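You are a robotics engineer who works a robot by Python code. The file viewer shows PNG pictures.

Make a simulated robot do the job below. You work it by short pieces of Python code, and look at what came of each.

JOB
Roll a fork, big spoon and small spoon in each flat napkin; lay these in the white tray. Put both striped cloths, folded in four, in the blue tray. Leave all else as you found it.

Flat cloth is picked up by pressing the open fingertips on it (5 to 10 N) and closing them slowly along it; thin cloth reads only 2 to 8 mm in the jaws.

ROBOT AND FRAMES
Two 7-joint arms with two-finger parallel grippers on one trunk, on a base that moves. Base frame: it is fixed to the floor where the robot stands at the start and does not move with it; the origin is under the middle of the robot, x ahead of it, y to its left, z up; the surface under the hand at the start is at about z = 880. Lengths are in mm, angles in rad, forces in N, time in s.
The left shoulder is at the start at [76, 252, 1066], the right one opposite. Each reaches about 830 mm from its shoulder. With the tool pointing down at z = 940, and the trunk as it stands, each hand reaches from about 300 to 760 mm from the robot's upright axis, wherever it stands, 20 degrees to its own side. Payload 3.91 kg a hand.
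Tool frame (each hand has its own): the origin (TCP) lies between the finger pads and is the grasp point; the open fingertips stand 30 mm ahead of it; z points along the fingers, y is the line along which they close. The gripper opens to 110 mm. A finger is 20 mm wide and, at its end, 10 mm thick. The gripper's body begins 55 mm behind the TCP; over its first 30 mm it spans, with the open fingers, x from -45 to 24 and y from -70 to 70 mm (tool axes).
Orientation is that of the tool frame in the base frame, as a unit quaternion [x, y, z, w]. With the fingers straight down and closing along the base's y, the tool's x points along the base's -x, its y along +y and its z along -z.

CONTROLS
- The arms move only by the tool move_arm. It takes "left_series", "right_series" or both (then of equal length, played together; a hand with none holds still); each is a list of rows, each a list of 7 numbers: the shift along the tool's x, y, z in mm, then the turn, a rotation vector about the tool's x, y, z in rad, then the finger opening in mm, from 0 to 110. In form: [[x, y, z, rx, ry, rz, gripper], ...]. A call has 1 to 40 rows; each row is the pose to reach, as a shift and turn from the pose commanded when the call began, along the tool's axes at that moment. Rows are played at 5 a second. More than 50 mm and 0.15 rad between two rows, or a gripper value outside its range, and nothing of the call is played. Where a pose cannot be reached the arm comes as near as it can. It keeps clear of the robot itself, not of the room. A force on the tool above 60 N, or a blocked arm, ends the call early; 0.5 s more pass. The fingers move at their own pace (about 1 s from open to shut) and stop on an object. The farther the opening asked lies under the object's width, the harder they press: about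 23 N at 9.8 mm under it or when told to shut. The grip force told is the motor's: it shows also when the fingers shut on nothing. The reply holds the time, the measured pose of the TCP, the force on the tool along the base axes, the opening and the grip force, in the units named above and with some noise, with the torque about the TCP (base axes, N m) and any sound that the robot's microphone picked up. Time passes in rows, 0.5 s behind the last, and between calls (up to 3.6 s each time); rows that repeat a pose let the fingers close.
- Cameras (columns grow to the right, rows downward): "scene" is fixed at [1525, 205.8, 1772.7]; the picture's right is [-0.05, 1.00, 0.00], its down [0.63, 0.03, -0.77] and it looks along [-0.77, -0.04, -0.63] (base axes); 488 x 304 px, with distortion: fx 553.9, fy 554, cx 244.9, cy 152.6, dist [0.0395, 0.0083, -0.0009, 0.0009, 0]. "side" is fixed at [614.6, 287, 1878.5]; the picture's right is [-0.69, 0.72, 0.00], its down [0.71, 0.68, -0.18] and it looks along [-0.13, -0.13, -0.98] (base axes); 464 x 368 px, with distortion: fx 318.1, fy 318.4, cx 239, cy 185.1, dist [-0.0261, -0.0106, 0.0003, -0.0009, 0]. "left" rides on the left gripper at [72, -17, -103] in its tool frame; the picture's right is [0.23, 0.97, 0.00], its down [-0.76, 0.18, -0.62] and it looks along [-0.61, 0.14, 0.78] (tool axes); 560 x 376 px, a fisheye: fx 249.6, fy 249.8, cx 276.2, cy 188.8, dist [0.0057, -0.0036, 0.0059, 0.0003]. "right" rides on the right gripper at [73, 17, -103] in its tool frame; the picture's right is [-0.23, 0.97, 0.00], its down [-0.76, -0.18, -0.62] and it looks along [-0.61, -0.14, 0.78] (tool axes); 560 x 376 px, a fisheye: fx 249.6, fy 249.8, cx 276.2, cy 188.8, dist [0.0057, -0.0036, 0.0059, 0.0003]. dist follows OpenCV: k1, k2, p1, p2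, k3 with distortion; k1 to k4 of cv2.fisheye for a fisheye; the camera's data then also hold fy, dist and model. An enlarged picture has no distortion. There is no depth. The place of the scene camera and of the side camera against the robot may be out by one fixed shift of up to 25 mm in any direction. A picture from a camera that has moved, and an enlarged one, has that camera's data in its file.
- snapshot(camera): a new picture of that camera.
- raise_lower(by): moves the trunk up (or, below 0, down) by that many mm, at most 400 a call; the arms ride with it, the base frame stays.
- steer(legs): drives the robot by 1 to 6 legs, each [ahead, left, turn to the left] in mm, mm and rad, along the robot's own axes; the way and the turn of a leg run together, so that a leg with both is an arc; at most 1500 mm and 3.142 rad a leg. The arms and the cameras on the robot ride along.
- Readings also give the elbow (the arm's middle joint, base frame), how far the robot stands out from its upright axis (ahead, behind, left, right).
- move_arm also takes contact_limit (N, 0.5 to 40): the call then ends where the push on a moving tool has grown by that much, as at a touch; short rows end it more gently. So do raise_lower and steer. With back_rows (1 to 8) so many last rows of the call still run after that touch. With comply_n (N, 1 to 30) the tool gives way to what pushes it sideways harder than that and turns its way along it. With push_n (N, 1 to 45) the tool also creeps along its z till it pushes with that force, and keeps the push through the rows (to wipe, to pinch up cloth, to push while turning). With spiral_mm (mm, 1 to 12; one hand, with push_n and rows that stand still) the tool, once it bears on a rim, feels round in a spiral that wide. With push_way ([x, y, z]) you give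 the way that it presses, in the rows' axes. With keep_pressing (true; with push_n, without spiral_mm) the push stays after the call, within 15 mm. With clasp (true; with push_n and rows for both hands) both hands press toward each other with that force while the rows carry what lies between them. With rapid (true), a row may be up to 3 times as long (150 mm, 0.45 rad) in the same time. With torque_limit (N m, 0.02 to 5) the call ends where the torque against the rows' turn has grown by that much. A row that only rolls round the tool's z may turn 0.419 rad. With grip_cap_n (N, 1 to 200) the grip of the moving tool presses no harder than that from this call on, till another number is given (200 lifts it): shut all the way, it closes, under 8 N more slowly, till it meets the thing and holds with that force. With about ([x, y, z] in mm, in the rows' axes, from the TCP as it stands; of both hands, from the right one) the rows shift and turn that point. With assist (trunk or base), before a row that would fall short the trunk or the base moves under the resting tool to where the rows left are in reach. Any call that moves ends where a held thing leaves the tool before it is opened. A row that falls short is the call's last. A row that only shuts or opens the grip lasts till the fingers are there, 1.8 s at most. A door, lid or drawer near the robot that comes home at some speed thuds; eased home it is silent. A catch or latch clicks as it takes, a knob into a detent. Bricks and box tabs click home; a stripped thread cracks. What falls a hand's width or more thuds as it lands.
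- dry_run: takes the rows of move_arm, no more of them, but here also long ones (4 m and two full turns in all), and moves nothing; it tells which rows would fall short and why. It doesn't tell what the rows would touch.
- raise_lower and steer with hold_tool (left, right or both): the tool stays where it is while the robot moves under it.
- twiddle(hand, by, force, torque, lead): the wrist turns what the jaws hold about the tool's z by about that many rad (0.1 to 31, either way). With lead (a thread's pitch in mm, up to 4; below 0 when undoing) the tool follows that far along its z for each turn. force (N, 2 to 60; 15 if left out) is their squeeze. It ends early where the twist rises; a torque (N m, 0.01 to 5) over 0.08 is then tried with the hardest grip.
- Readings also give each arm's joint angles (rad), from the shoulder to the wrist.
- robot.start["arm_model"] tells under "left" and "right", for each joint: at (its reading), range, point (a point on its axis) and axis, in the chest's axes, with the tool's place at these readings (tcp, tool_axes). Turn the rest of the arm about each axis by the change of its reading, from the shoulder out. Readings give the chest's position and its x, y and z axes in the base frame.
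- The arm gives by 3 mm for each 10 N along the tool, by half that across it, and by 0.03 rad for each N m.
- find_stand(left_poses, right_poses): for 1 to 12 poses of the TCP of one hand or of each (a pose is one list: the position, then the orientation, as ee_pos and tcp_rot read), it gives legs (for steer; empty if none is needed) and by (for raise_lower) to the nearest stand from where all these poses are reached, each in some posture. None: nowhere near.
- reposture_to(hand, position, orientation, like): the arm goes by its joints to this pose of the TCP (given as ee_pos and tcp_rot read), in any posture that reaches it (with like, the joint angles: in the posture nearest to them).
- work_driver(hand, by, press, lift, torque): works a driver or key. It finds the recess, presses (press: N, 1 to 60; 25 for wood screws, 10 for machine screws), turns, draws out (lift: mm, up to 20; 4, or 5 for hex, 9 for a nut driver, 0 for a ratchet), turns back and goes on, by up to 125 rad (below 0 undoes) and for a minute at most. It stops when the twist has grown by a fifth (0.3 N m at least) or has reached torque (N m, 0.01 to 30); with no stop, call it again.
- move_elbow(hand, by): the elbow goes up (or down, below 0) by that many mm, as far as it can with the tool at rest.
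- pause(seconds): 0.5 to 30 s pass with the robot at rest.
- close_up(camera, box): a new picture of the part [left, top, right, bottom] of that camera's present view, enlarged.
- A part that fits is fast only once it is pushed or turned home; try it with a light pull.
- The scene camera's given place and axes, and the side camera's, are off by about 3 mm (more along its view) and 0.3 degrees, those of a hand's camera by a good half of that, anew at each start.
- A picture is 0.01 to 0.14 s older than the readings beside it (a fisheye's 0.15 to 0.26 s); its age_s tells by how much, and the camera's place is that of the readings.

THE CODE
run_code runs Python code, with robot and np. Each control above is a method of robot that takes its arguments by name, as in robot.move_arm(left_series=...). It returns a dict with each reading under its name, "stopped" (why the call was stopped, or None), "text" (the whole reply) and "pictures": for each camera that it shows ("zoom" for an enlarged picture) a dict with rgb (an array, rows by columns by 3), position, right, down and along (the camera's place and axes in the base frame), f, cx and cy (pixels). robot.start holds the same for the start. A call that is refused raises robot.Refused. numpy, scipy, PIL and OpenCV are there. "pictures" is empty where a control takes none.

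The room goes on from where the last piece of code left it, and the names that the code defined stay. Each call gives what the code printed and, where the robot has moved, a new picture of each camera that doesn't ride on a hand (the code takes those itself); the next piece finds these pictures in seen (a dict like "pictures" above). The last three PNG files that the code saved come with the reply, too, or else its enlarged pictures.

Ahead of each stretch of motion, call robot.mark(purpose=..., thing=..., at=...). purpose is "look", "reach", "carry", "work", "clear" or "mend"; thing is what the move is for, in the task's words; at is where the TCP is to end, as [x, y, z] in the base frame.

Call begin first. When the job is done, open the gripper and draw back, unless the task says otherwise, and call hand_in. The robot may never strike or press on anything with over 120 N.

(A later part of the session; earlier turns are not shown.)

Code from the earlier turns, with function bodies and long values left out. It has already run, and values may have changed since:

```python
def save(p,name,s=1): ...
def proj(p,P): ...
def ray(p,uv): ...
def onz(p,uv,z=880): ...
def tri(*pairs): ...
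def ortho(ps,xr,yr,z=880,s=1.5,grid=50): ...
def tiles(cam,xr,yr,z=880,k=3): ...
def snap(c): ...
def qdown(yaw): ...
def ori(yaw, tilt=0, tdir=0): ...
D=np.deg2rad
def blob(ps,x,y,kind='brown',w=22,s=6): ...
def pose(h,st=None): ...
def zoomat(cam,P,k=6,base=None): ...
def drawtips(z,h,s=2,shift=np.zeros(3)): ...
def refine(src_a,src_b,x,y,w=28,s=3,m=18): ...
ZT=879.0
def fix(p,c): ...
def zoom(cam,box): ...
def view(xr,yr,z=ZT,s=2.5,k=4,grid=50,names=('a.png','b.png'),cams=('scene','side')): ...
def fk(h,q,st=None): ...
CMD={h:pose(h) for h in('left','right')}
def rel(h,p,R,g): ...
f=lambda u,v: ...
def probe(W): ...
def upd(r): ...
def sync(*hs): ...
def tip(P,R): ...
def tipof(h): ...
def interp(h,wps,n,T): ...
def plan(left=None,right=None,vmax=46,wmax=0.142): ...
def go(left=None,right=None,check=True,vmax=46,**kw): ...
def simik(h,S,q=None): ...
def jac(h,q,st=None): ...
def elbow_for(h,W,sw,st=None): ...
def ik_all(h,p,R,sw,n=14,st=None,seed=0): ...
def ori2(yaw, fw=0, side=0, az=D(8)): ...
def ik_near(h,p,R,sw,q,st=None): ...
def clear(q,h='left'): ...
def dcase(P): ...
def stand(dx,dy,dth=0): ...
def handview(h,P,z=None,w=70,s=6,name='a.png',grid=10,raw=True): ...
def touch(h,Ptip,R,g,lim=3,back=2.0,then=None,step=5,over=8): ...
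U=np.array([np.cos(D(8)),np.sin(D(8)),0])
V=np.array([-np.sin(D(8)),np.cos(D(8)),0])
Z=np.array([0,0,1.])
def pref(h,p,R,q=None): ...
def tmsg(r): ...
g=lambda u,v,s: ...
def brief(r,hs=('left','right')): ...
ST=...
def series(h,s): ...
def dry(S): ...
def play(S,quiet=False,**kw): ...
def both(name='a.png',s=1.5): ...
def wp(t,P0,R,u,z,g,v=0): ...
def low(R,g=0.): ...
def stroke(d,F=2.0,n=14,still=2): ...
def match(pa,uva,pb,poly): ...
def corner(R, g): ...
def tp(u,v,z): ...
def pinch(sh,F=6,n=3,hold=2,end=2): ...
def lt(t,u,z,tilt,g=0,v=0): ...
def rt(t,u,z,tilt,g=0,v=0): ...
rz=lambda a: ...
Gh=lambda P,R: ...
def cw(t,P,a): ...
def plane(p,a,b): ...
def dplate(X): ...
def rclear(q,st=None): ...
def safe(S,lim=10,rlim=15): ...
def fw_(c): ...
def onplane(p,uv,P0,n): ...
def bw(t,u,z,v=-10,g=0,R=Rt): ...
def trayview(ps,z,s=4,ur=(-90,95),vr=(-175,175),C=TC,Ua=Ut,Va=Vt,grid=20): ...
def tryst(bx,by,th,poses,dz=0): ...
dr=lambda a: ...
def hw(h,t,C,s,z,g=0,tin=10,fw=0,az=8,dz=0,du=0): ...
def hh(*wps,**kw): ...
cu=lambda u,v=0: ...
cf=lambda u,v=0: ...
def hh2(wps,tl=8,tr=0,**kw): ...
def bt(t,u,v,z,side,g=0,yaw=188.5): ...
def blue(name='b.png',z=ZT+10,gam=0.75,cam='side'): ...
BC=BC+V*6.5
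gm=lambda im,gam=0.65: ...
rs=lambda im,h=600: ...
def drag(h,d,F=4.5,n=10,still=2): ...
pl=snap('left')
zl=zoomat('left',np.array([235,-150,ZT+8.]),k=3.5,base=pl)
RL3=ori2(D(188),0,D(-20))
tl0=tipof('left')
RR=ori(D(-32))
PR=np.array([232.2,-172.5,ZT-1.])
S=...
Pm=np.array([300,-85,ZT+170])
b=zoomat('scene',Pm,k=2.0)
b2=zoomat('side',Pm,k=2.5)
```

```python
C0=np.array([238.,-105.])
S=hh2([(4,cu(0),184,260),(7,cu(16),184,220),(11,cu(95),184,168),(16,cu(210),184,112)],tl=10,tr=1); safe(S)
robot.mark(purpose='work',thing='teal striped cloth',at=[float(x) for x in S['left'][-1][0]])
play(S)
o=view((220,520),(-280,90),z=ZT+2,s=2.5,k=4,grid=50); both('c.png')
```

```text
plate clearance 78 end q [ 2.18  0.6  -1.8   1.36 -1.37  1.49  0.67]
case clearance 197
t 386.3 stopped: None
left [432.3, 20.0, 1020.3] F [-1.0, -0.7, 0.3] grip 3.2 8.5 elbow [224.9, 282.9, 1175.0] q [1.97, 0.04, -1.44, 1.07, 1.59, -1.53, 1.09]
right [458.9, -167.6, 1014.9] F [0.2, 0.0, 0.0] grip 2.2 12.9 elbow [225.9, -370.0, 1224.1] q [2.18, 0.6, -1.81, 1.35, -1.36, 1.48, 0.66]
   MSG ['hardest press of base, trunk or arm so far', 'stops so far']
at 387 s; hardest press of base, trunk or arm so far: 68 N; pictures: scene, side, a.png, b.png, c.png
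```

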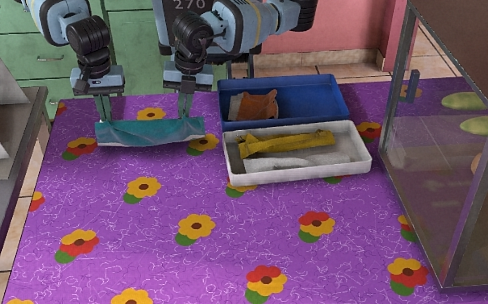

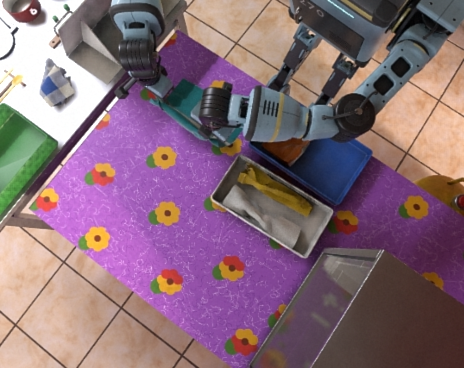

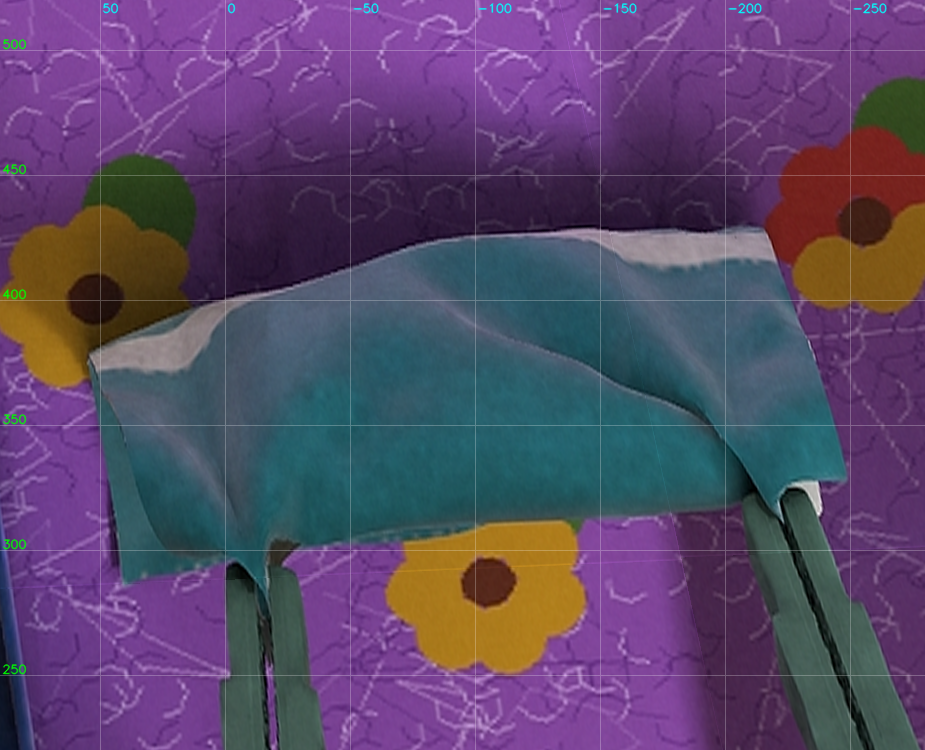

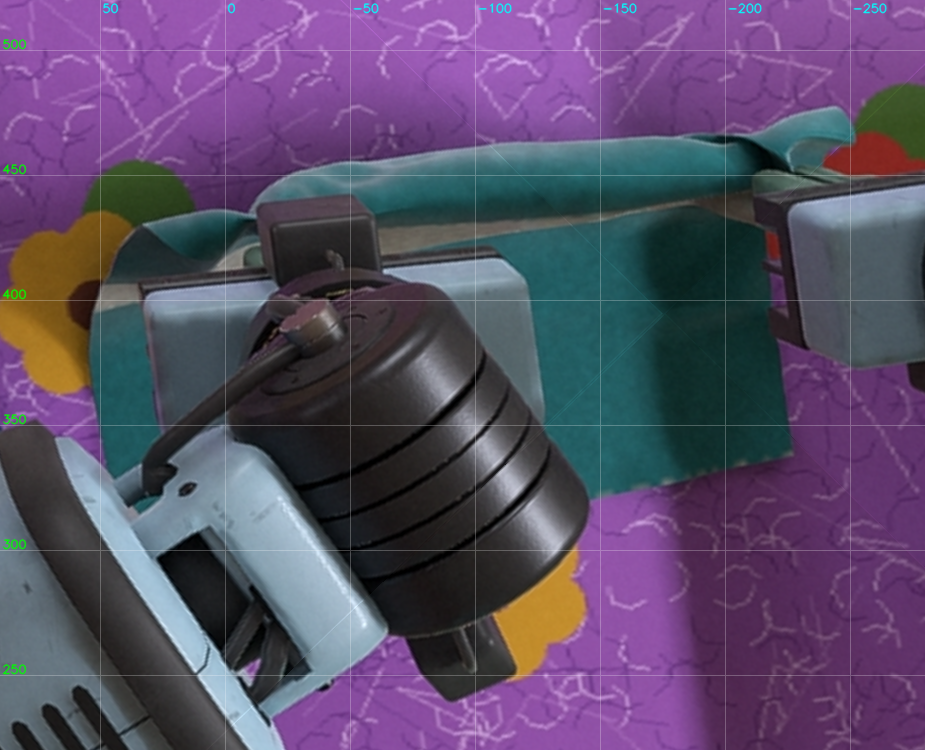

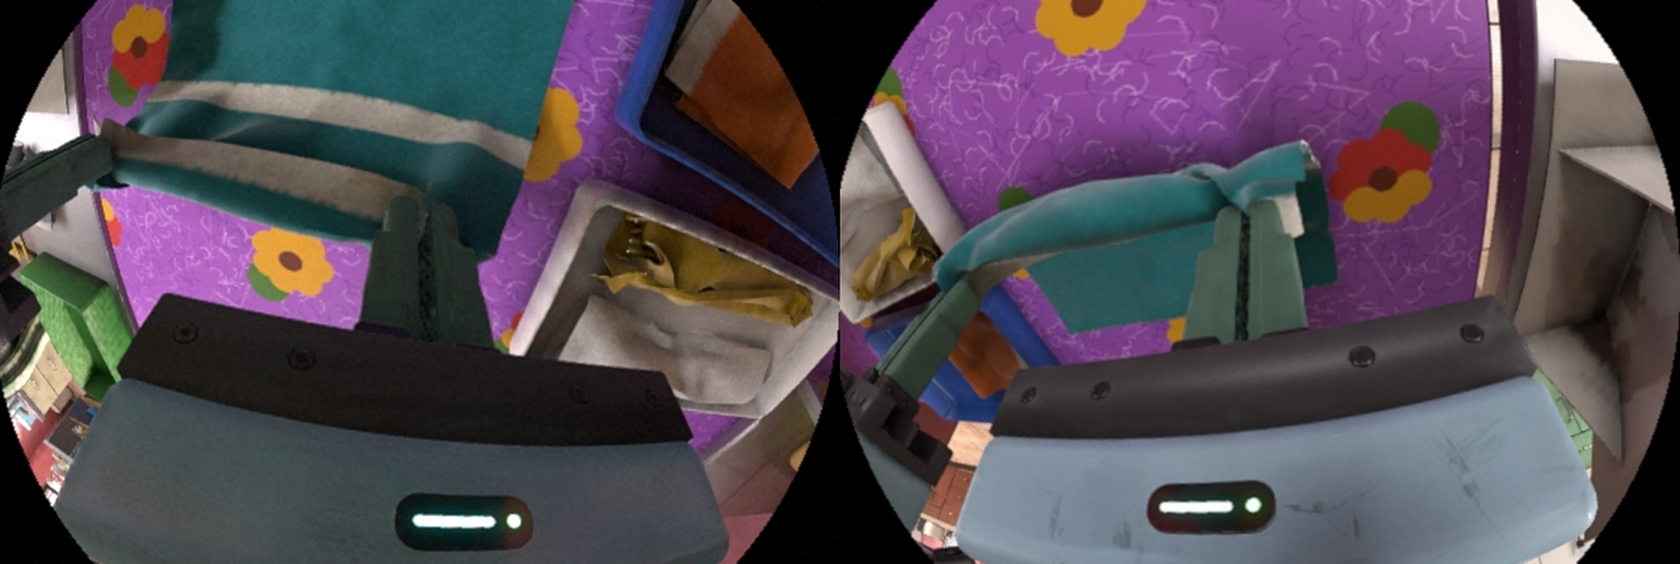

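```python
Cf=np.array([322.,-88.]); cf=lambda u,v=0:Cf+dr(10.8)[:2]*u+dr(100.8)[:2]*v
W=[(2,cf(104),184,113),(5,cf(66),185,99),(8,cf(31),186,68),(11,cf(7),186,32),(13,cf(0),186,14)]
S=hh2(W,tl=10,tr=-1,az=10.8); safe(S)
robot.mark(purpose='work',thing='teal striped cloth',at=[float(x) for x in S['left'][-1][0]])
play(S); print(rclear(np.array(ST['right_joint angles'])))
o=view((220,520),(-280,90),z=ZT+4,s=2.5,k=4,grid=50); both('c.png')
```

```text
plate clearance 33 end q [ 2.11  0.82 -1.93  1.91 -1.58  1.31  0.97]
case clearance 191
t 389.5 stopped: None
left [303.6, 7.9, 923.6] F [-0.6, -0.5, 1.5] grip 3.2 7.2 elbow [215.8, 338.1, 1122.0] q [1.83, 0.21, -1.58, 1.68, 1.42, -1.37, 1.59]
right [339.5, -178.7, 917.6] F [0.1, 0.1, 0.4] grip 2.0 13.1 elbow [192.0, -432.1, 1193.1] q [2.11, 0.81, -1.94, 1.91, -1.58, 1.3, 0.97]
   MSG ['hardest press of base, trunk or arm so far', 'stops so far']
31.889137825941944
at 390 s; hardest press of base, trunk or arm so far: 68 N; pictures: scene, side, a.png, b.png, c.png
```

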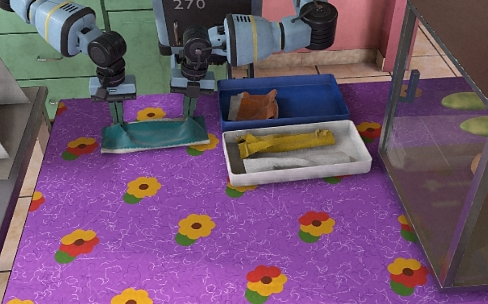

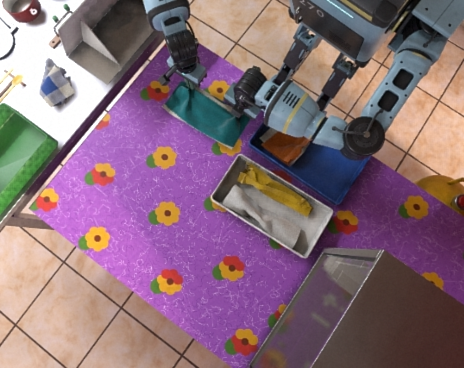

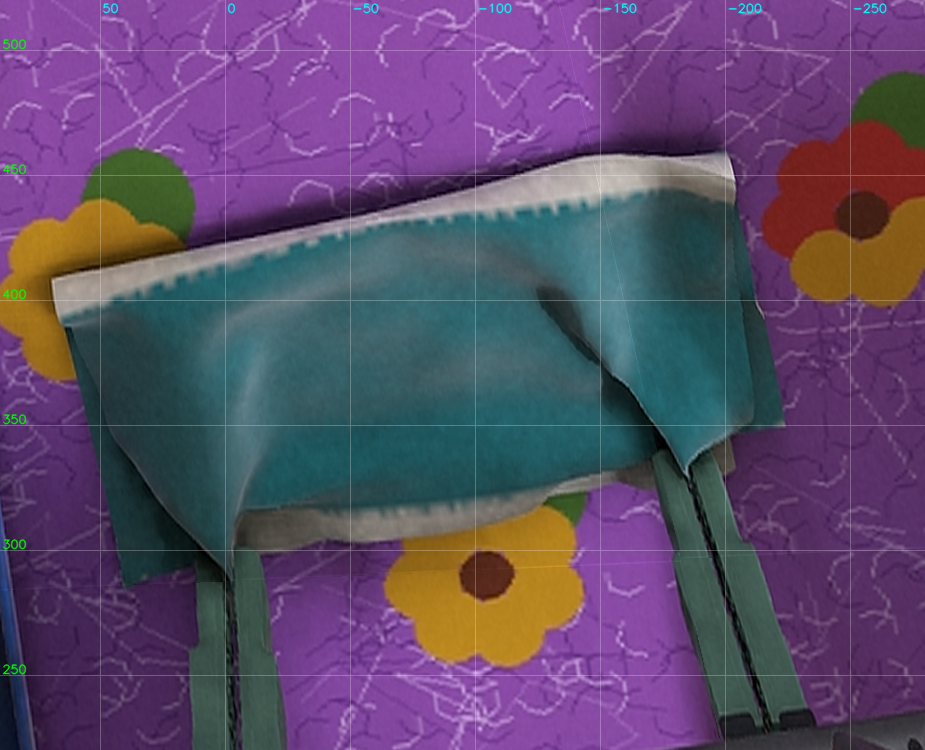

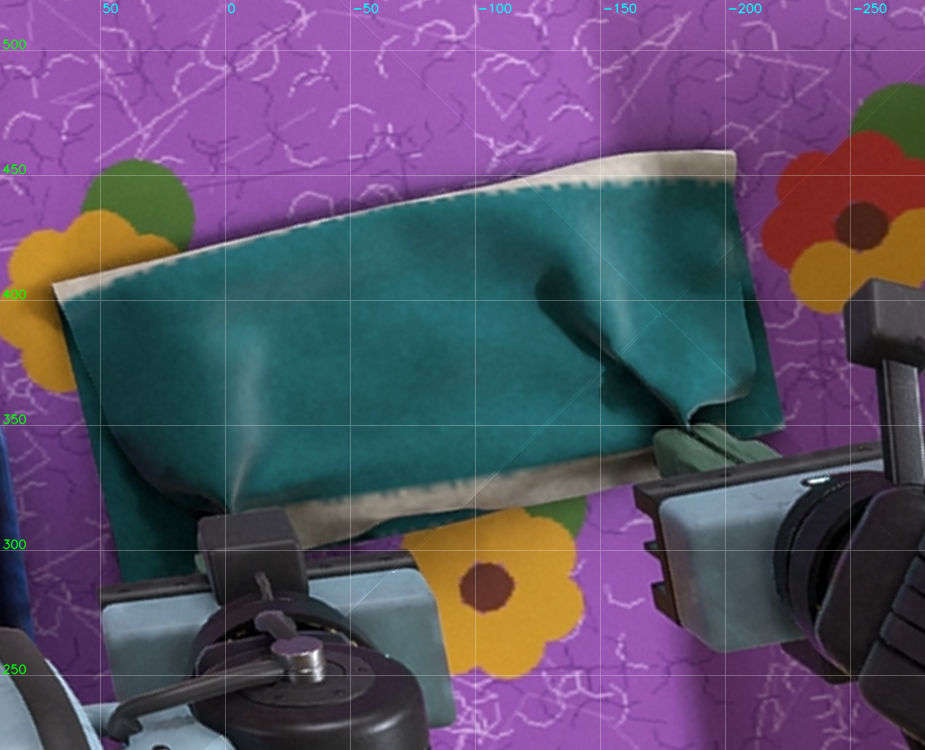

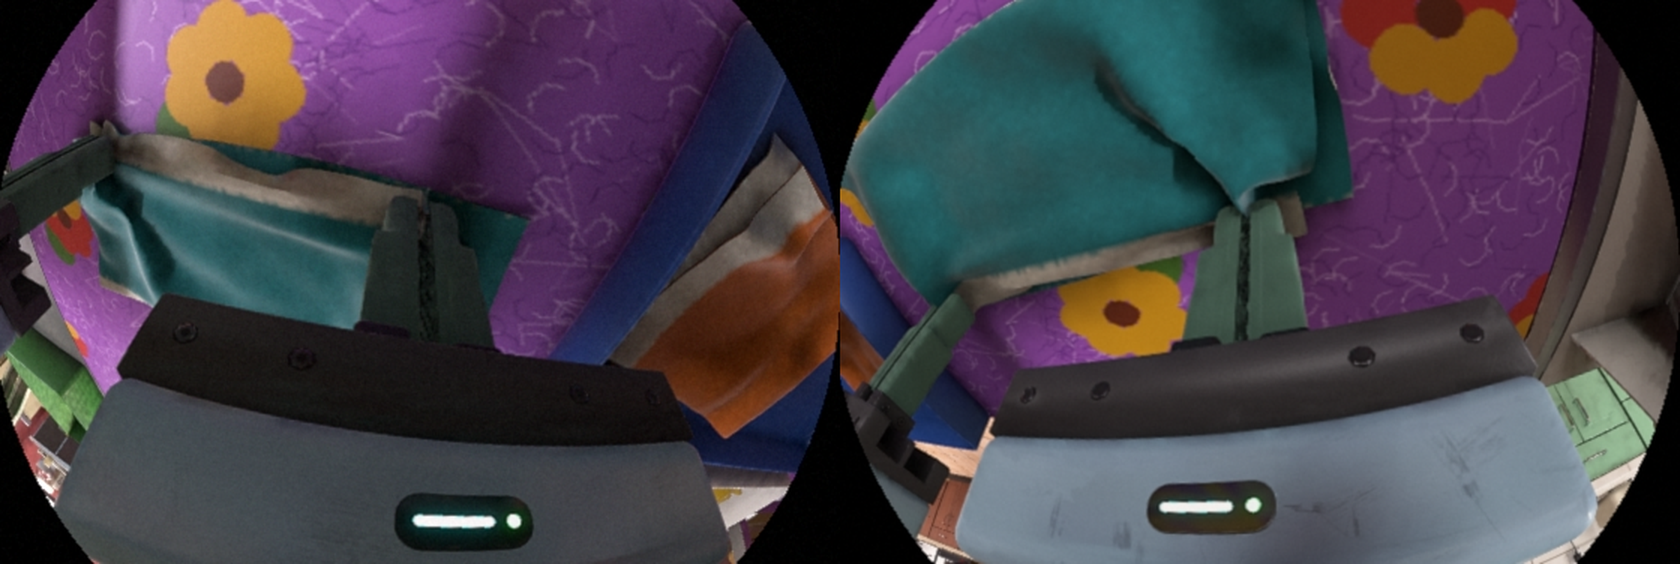

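```python
RM=ori(D(191.5)); M0=np.array([314,-92,ZT])+dr(11)*48+[0,4,4]
Rend=ori(D(10))
S=plan(left=[hw('left',1,cf(0),188,18,g=14,tin=10,az=10.8),hw('left',3,cf(-1),196,24,g=36,tin=10,az=10.8),hw('left',5,cf(0),196,48,g=42,tin=7,az=10.8),(12,tip(M0+Z*50,RM),RM,60)],
       right=[hw('right',1,cf(0),188,17,g=14,tin=-1,az=10.8),hw('right',3,cf(-1),198,22,g=38,tin=-1,az=10.8),hw('right',5,cf(0),205,55,g=42,tin=-1,az=10.8),(8,np.array([350,-245,1020.]),Rend,44),(12,np.array([350,-290,1070.]),Rend,44)])
safe(S); print(min(np.linalg.norm(a[0]-b[0]) for a,b in zip(S['left'],S['right'])))
robot.mark(purpose='reach',thing='teal striped cloth',at=[float(x) for x in tip(M0,RM)])
play(S)
o=view((220,520),(-280,90),z=ZT+4,s=2.5,k=4,grid=50)
pl=snap('left'); z=zoomat('left',np.array([350,-85,ZT+4.]),k=1.5,base=pl)
save(gm(ortho([pl,z],(250,490),(-270,90),z=ZT+5,s=3,grid=20)),'c.png')
```

```text
plate clearance 32 end q [ 2.39  1.08 -1.83  1.84 -1.36  1.62  0.65]
case clearance 189
192.79712785904934
t 392.6 stopped: None
left [361.2, -79.2, 959.3] F [-1.3, -0.3, 0.2] grip 59.9 0.0 elbow [215.1, 193.0, 1155.0] q [1.93, -0.23, -1.57, 1.02, 1.52, -1.56, 1.38]
right [351.1, -289.4, 1066.2] F [0.2, 0.0, -0.2] grip 44.6 0.1 elbow [121.0, -494.2, 1233.9] q [2.37, 1.07, -1.81, 1.84, -1.37, 1.63, 0.65]
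   MSG ['hardest press of base, trunk or arm so far', 'stops so far']
at 393 s; hardest press of base, trunk or arm so far: 68 N; pictures: scene, side, a.png, b.png, c.png
```

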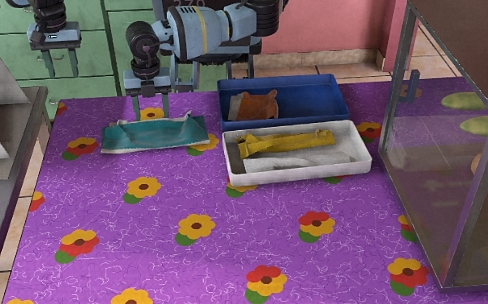

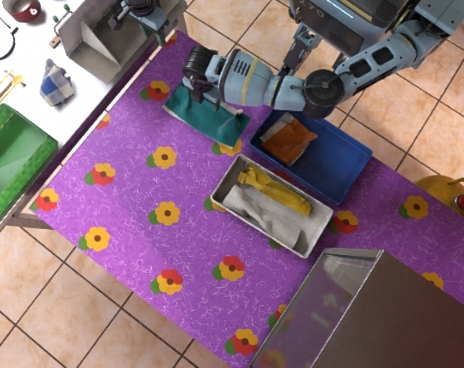

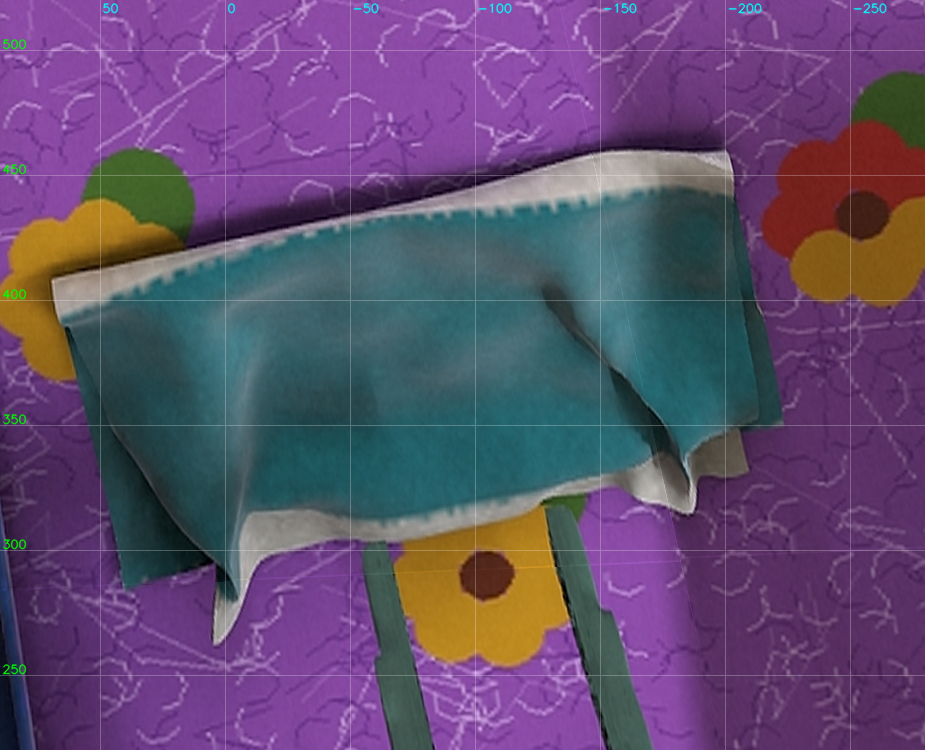

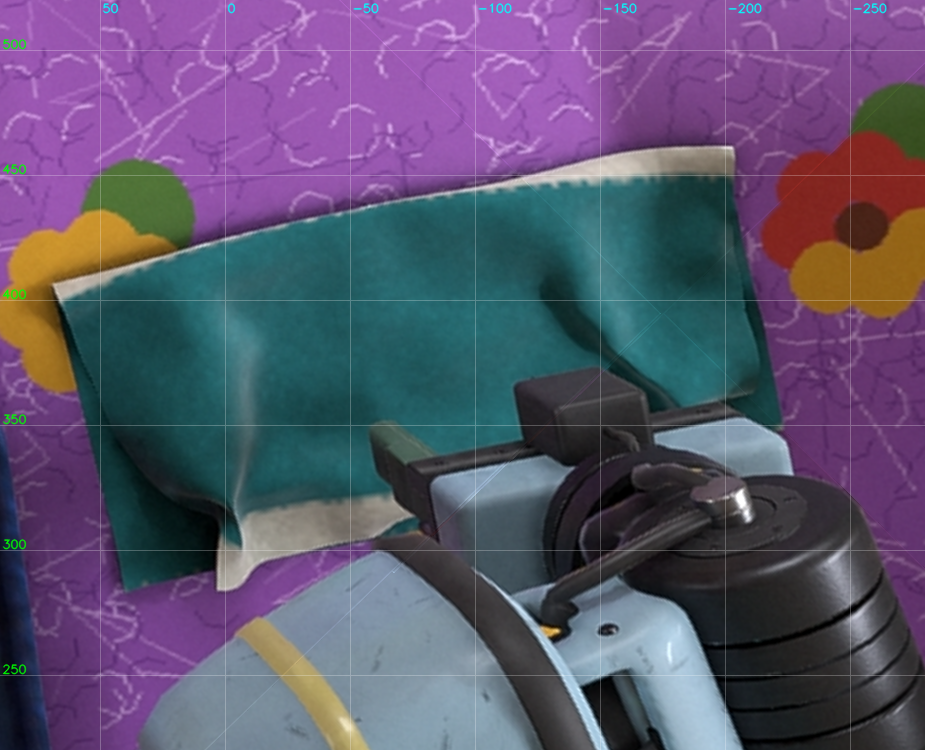

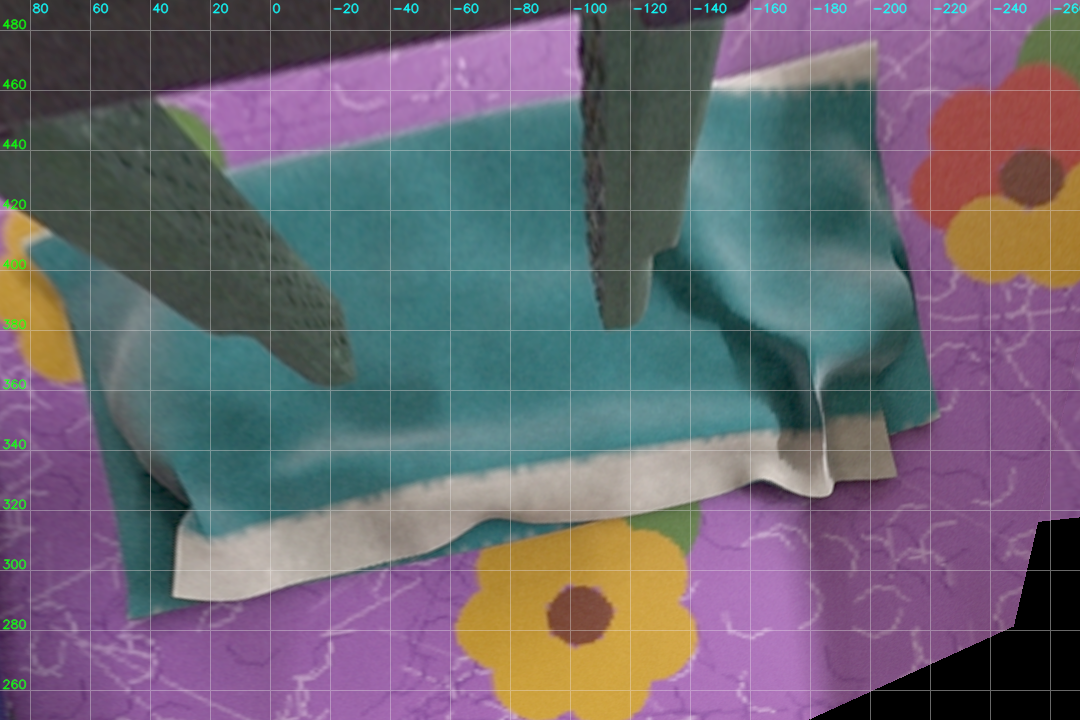

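```python
M0=np.array([313,-88,ZT+4.])+dr(11.7)*47
S=plan(left=[(5,tip(M0+Z*7,RM),RM,60)]); play(S,quiet=True)
robot.mark(purpose='work',thing='teal striped cloth',at=[float(x) for x in tip(M0,RM)])
pinch({'left':dr(11.7)*7},F=9,n=7,hold=2,end=2)
o=view((220,520),(-280,90),z=ZT+4,s=2.5,k=4,grid=50); pl=snap('left'); z=zoomat('left',tipof('left')-U*30,k=2.2,base=pl); save(gm(z['rgb']),'c.png',1.6)
```

```text
t 397.1 stopped: None
left [365.5, -77.4, 913.8] F [-1.0, 0.3, 9.1] grip 3.2 23.0 elbow [211.9, 189.0, 1132.1] q [1.86, -0.24, -1.62, 0.97, 1.49, -1.48, 1.34]
   MSG ['left_mean force', 'right_mean force', 'hardest press of base, trunk or arm so far', 'stops so far']
left tip [365.6 -77.5 883.8]
at 397 s; hardest press of base, trunk or arm so far: 68 N; pictures: scene, side, a.png, b.png, c.png
```

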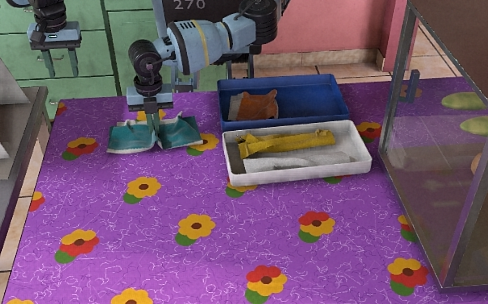

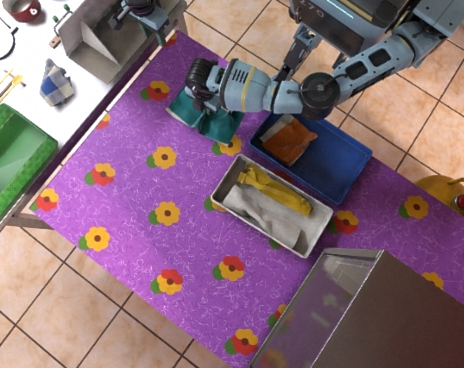

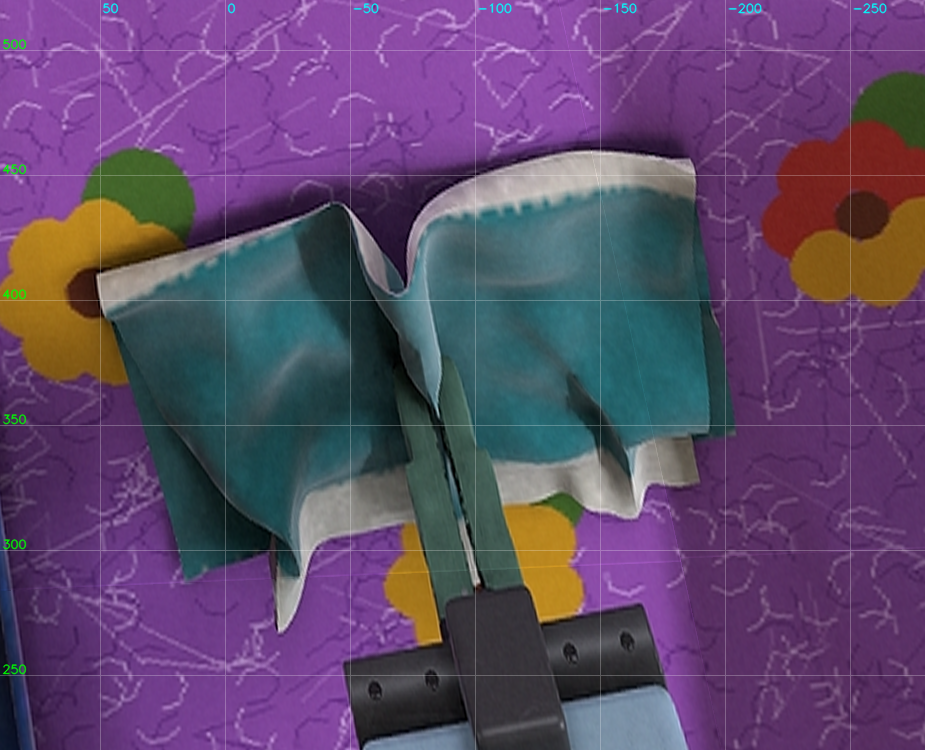

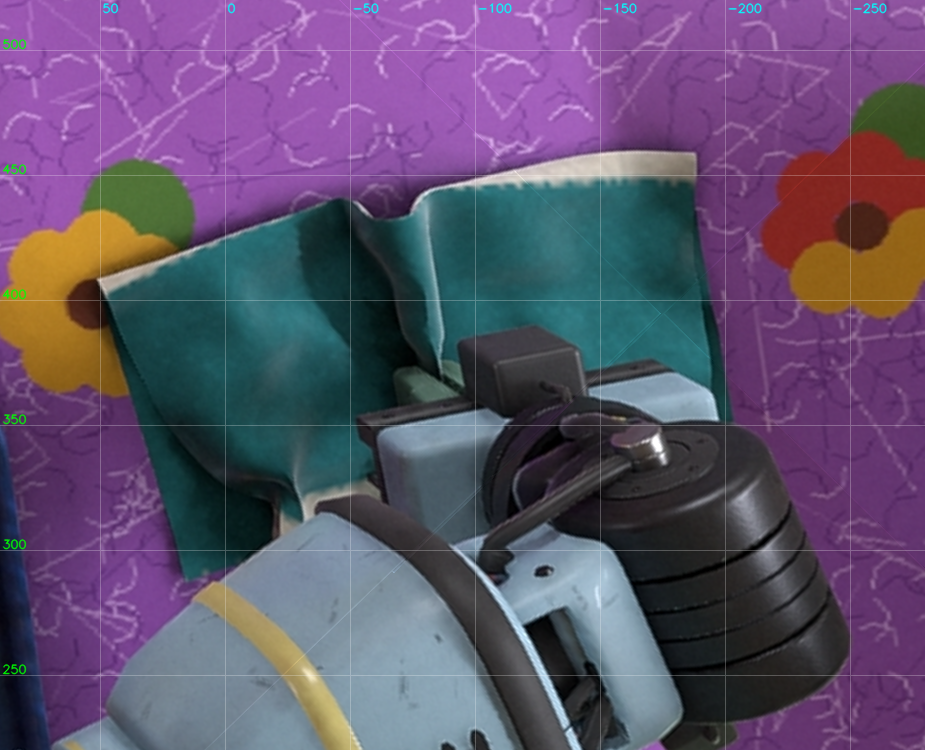

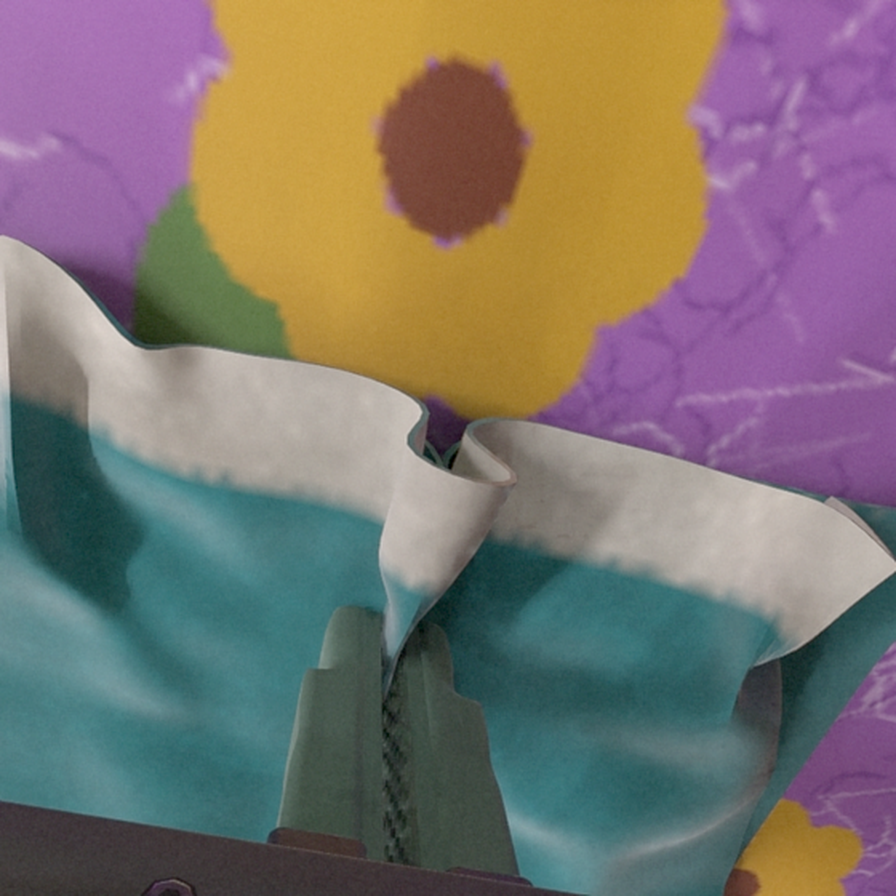

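```python
p0=pose('left')[0]
S=plan(left=[(3,p0+Z*40,RM,0),(9,p0+Z*172+V*40-U*25,ori(D(189)),0)]); safe(S)
robot.mark(purpose='work',thing='teal striped cloth',at=[float(x) for x in S['left'][-1][0]])
play(S)
Pm=tipof('left')-Z*55
b=zoomat('scene',Pm,k=3.5); save(gm(b['rgb'],.8),'a.png',1.8); both('c.png'); b2=zoomat('side',Pm,k=4); save(gm(b2['rgb'],.8),'b.png',1.6)
```

```text
case clearance 257
t 399.4 stopped: None
left [335.7, -41.2, 1081.6] F [-0.9, -0.4, 0.0] grip 3.2 22.8 elbow [220.9, 239.9, 1218.0] q [2.11, -0.09, -1.42, 1.25, 1.66, -1.74, 1.44]
   MSG ['hardest press of base, trunk or arm so far', 'stops so far']
at 400 s; hardest press of base, trunk or arm so far: 68 N; pictures: scene, side, a.png, c.png, b.png
```

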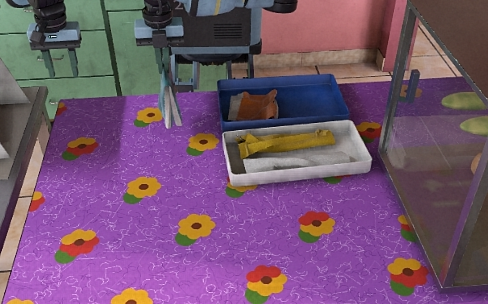

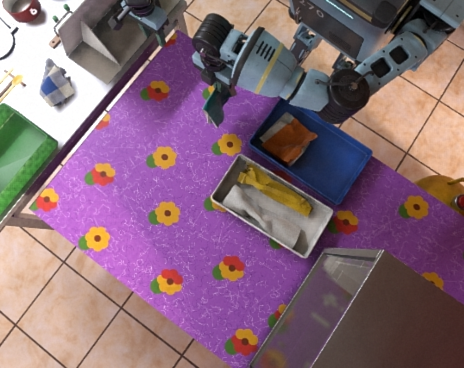

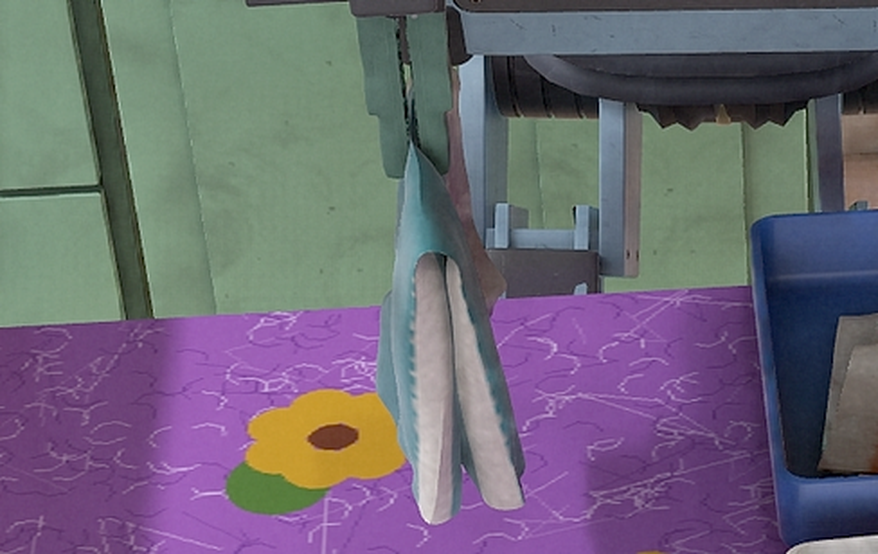

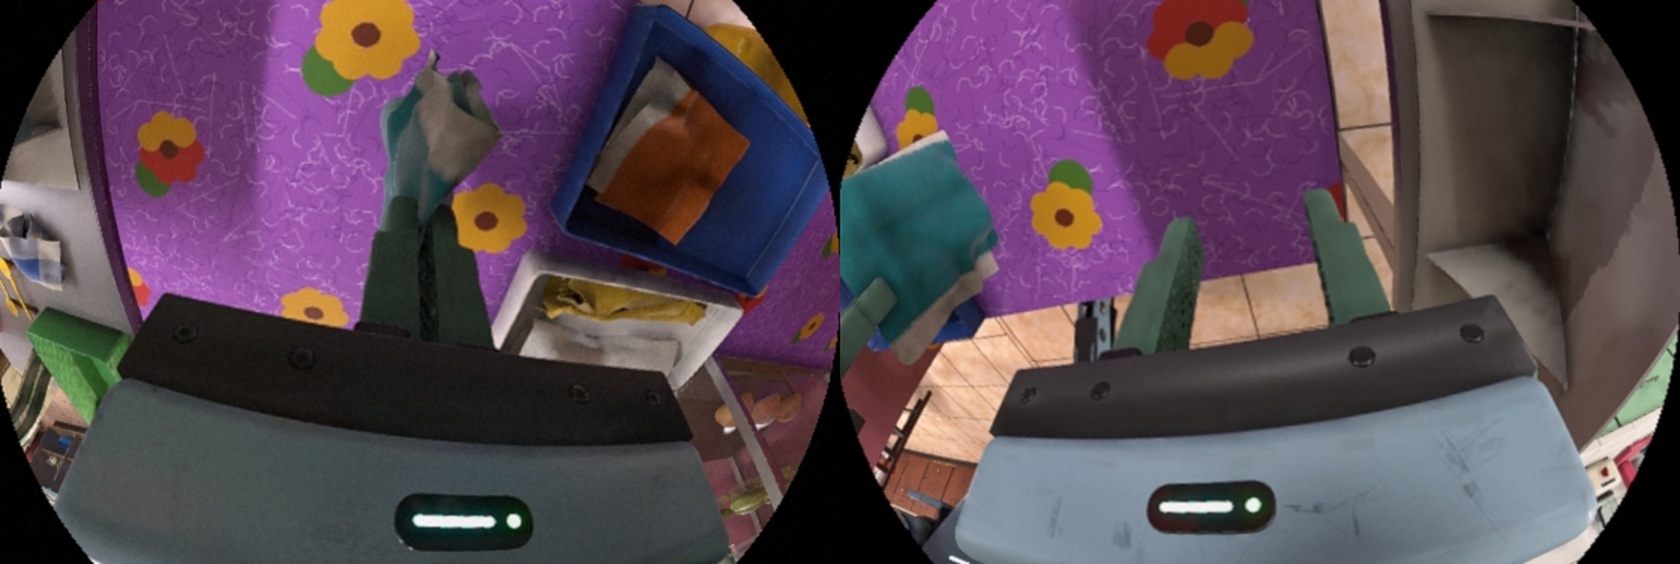

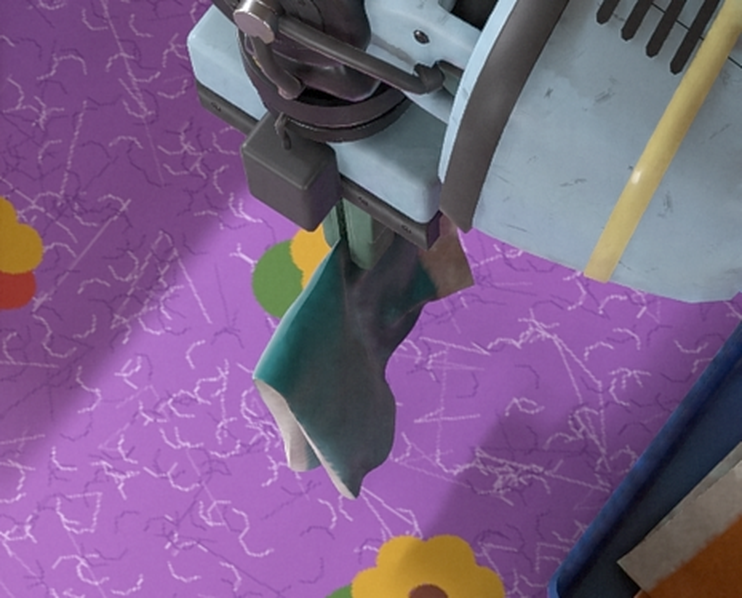

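```python
S=plan(left=[bt(6,-2,-90,178,0),bt(12,-10,150,176,0),bt(15,-10,212,150,0),bt(18,-10,205,104,4),bt(21,-10,150,88,14),bt(24,-10,88,66,24),bt(28,-10,38,28,32)])
print(len(S['left'])); safe(S)
robot.mark(purpose='carry',thing='teal striped cloth',at=[float(x) for x in bt(0,-10,34,22,33)[1]])
play(S)
Pm=BC+V*40+Z*10
b=zoomat('scene',Pm,k=3.2); save(gm(b['rgb'],.8),'a.png',1.8); both('c.png'); blue()
```

```text
30
case clearance 174
t 407.7 stopped: None
left [229.1, 274.5, 932.3] F [-1.0, 0.3, -0.1] grip 3.2 22.7 elbow [170.0, 457.2, 1196.9] q [2.11, 0.59, -1.97, 2.09, 1.5, -1.79, 1.57]
   MSG ['hardest press of base, trunk or arm so far', 'stops so far']
at 408 s; hardest press of base, trunk or arm so far: 68 N; pictures: scene, side, a.png, c.png, b.png
```

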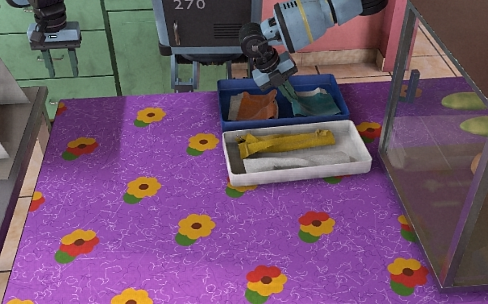

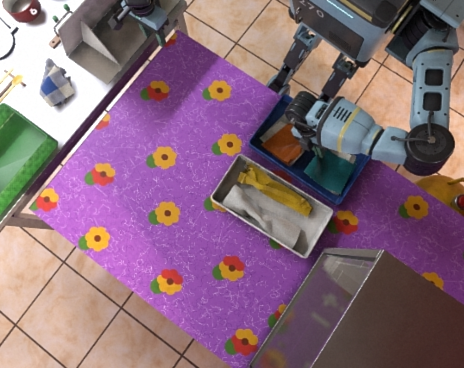

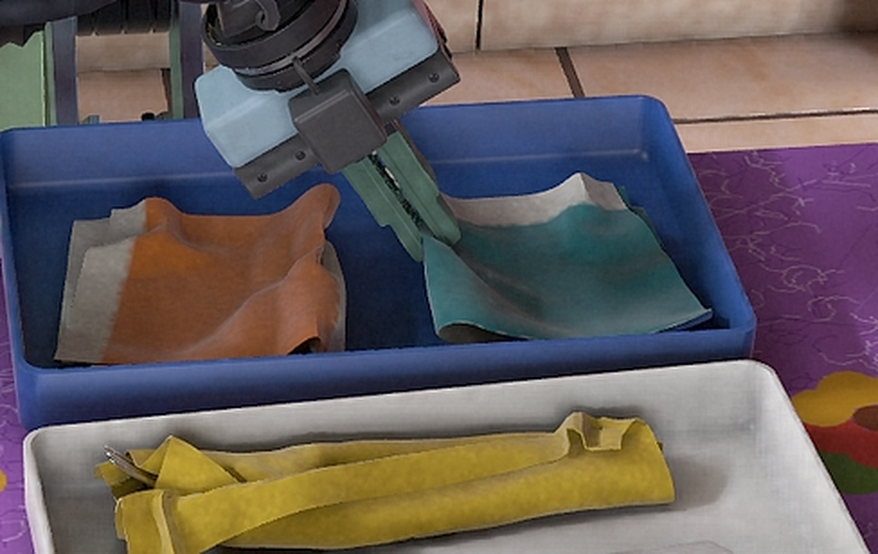

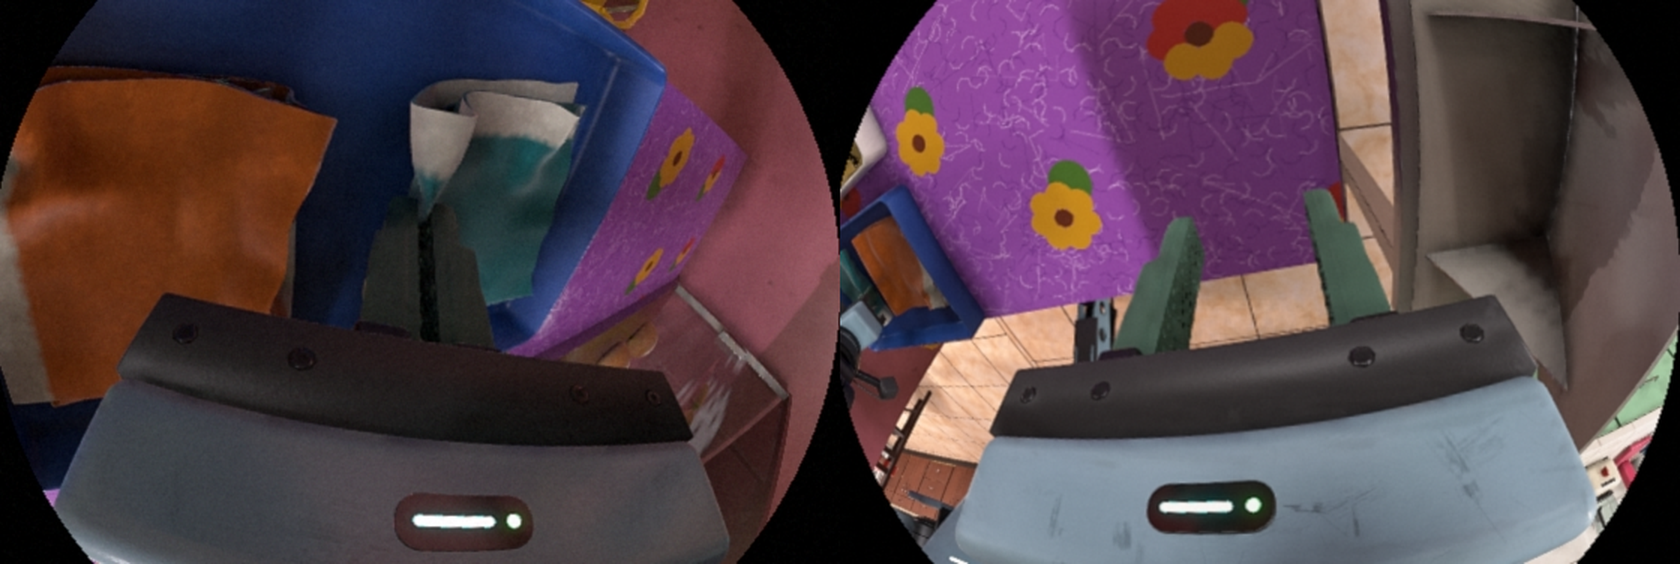

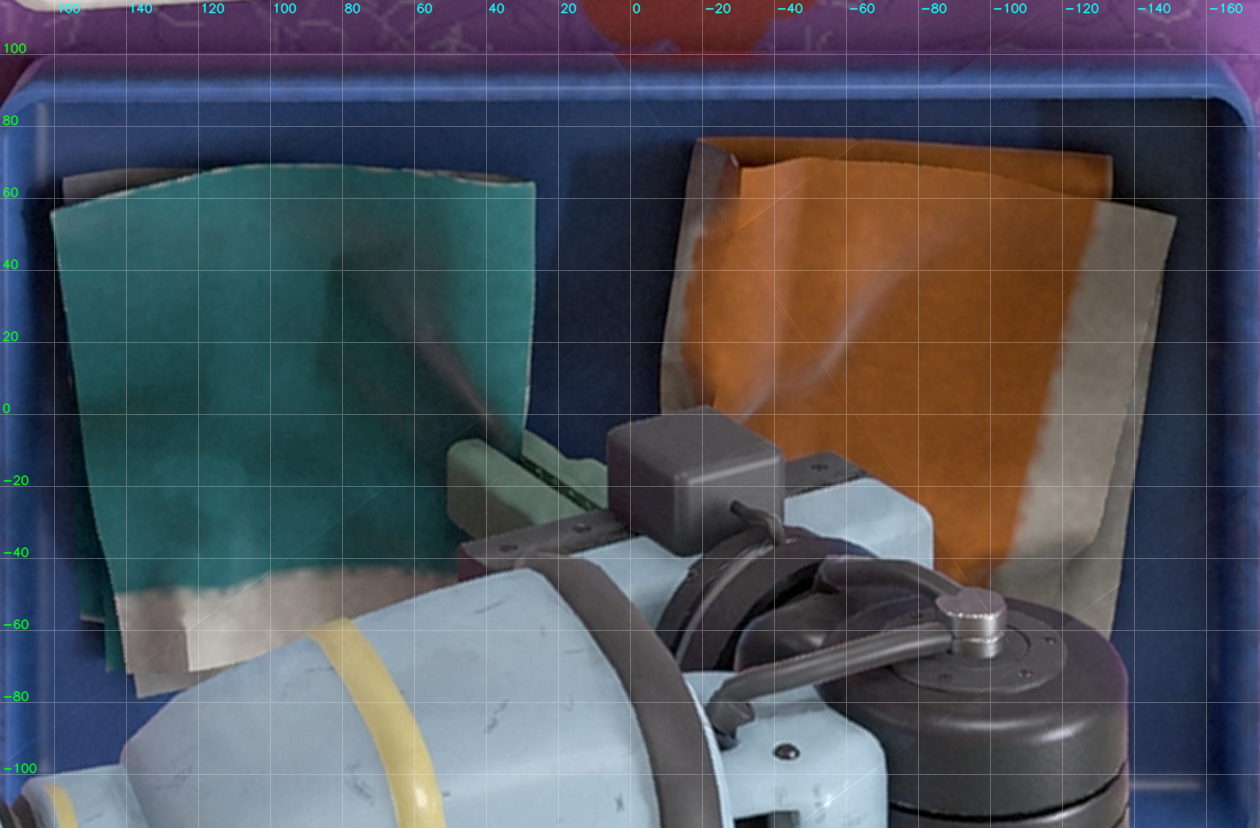

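```python
S=plan(left=[bt(2,-10,29,23,33),bt(3,-10,29,24,33,g=12),bt(4.5,-10,27,31,33,g=28),bt(7.5,-10,2,72,28,g=32),bt(12,-10,-25,125,4,g=32)]); safe(S)
robot.mark(purpose='clear',thing='teal striped cloth',at=[float(x) for x in S['left'][-1][0]])
play(S)
b=zoomat('scene',BC+Z*10,k=3.2); save(gm(b['rgb'],.8),'a.png',2.2); blue()
pl=snap('left'); z=zoomat('left',BC+Z*10,k=1.4,base=pl); save(gm(z['rgb']),'c.png',1.8)
```

```text
case clearance 185
t 410.3 stopped: None
left [236.2, 226.5, 1033.8] F [-0.9, -0.3, 0.3] grip 31.7 0.0 elbow [128.0, 501.1, 1238.0] q [2.26, 0.76, -1.72, 2.16, 1.76, -1.57, 1.44]
   MSG ['hardest press of base, trunk or arm so far', 'stops so far']
at 410 s; hardest press of base, trunk or arm so far: 68 N; pictures: scene, side, a.png, b.png, c.png
```

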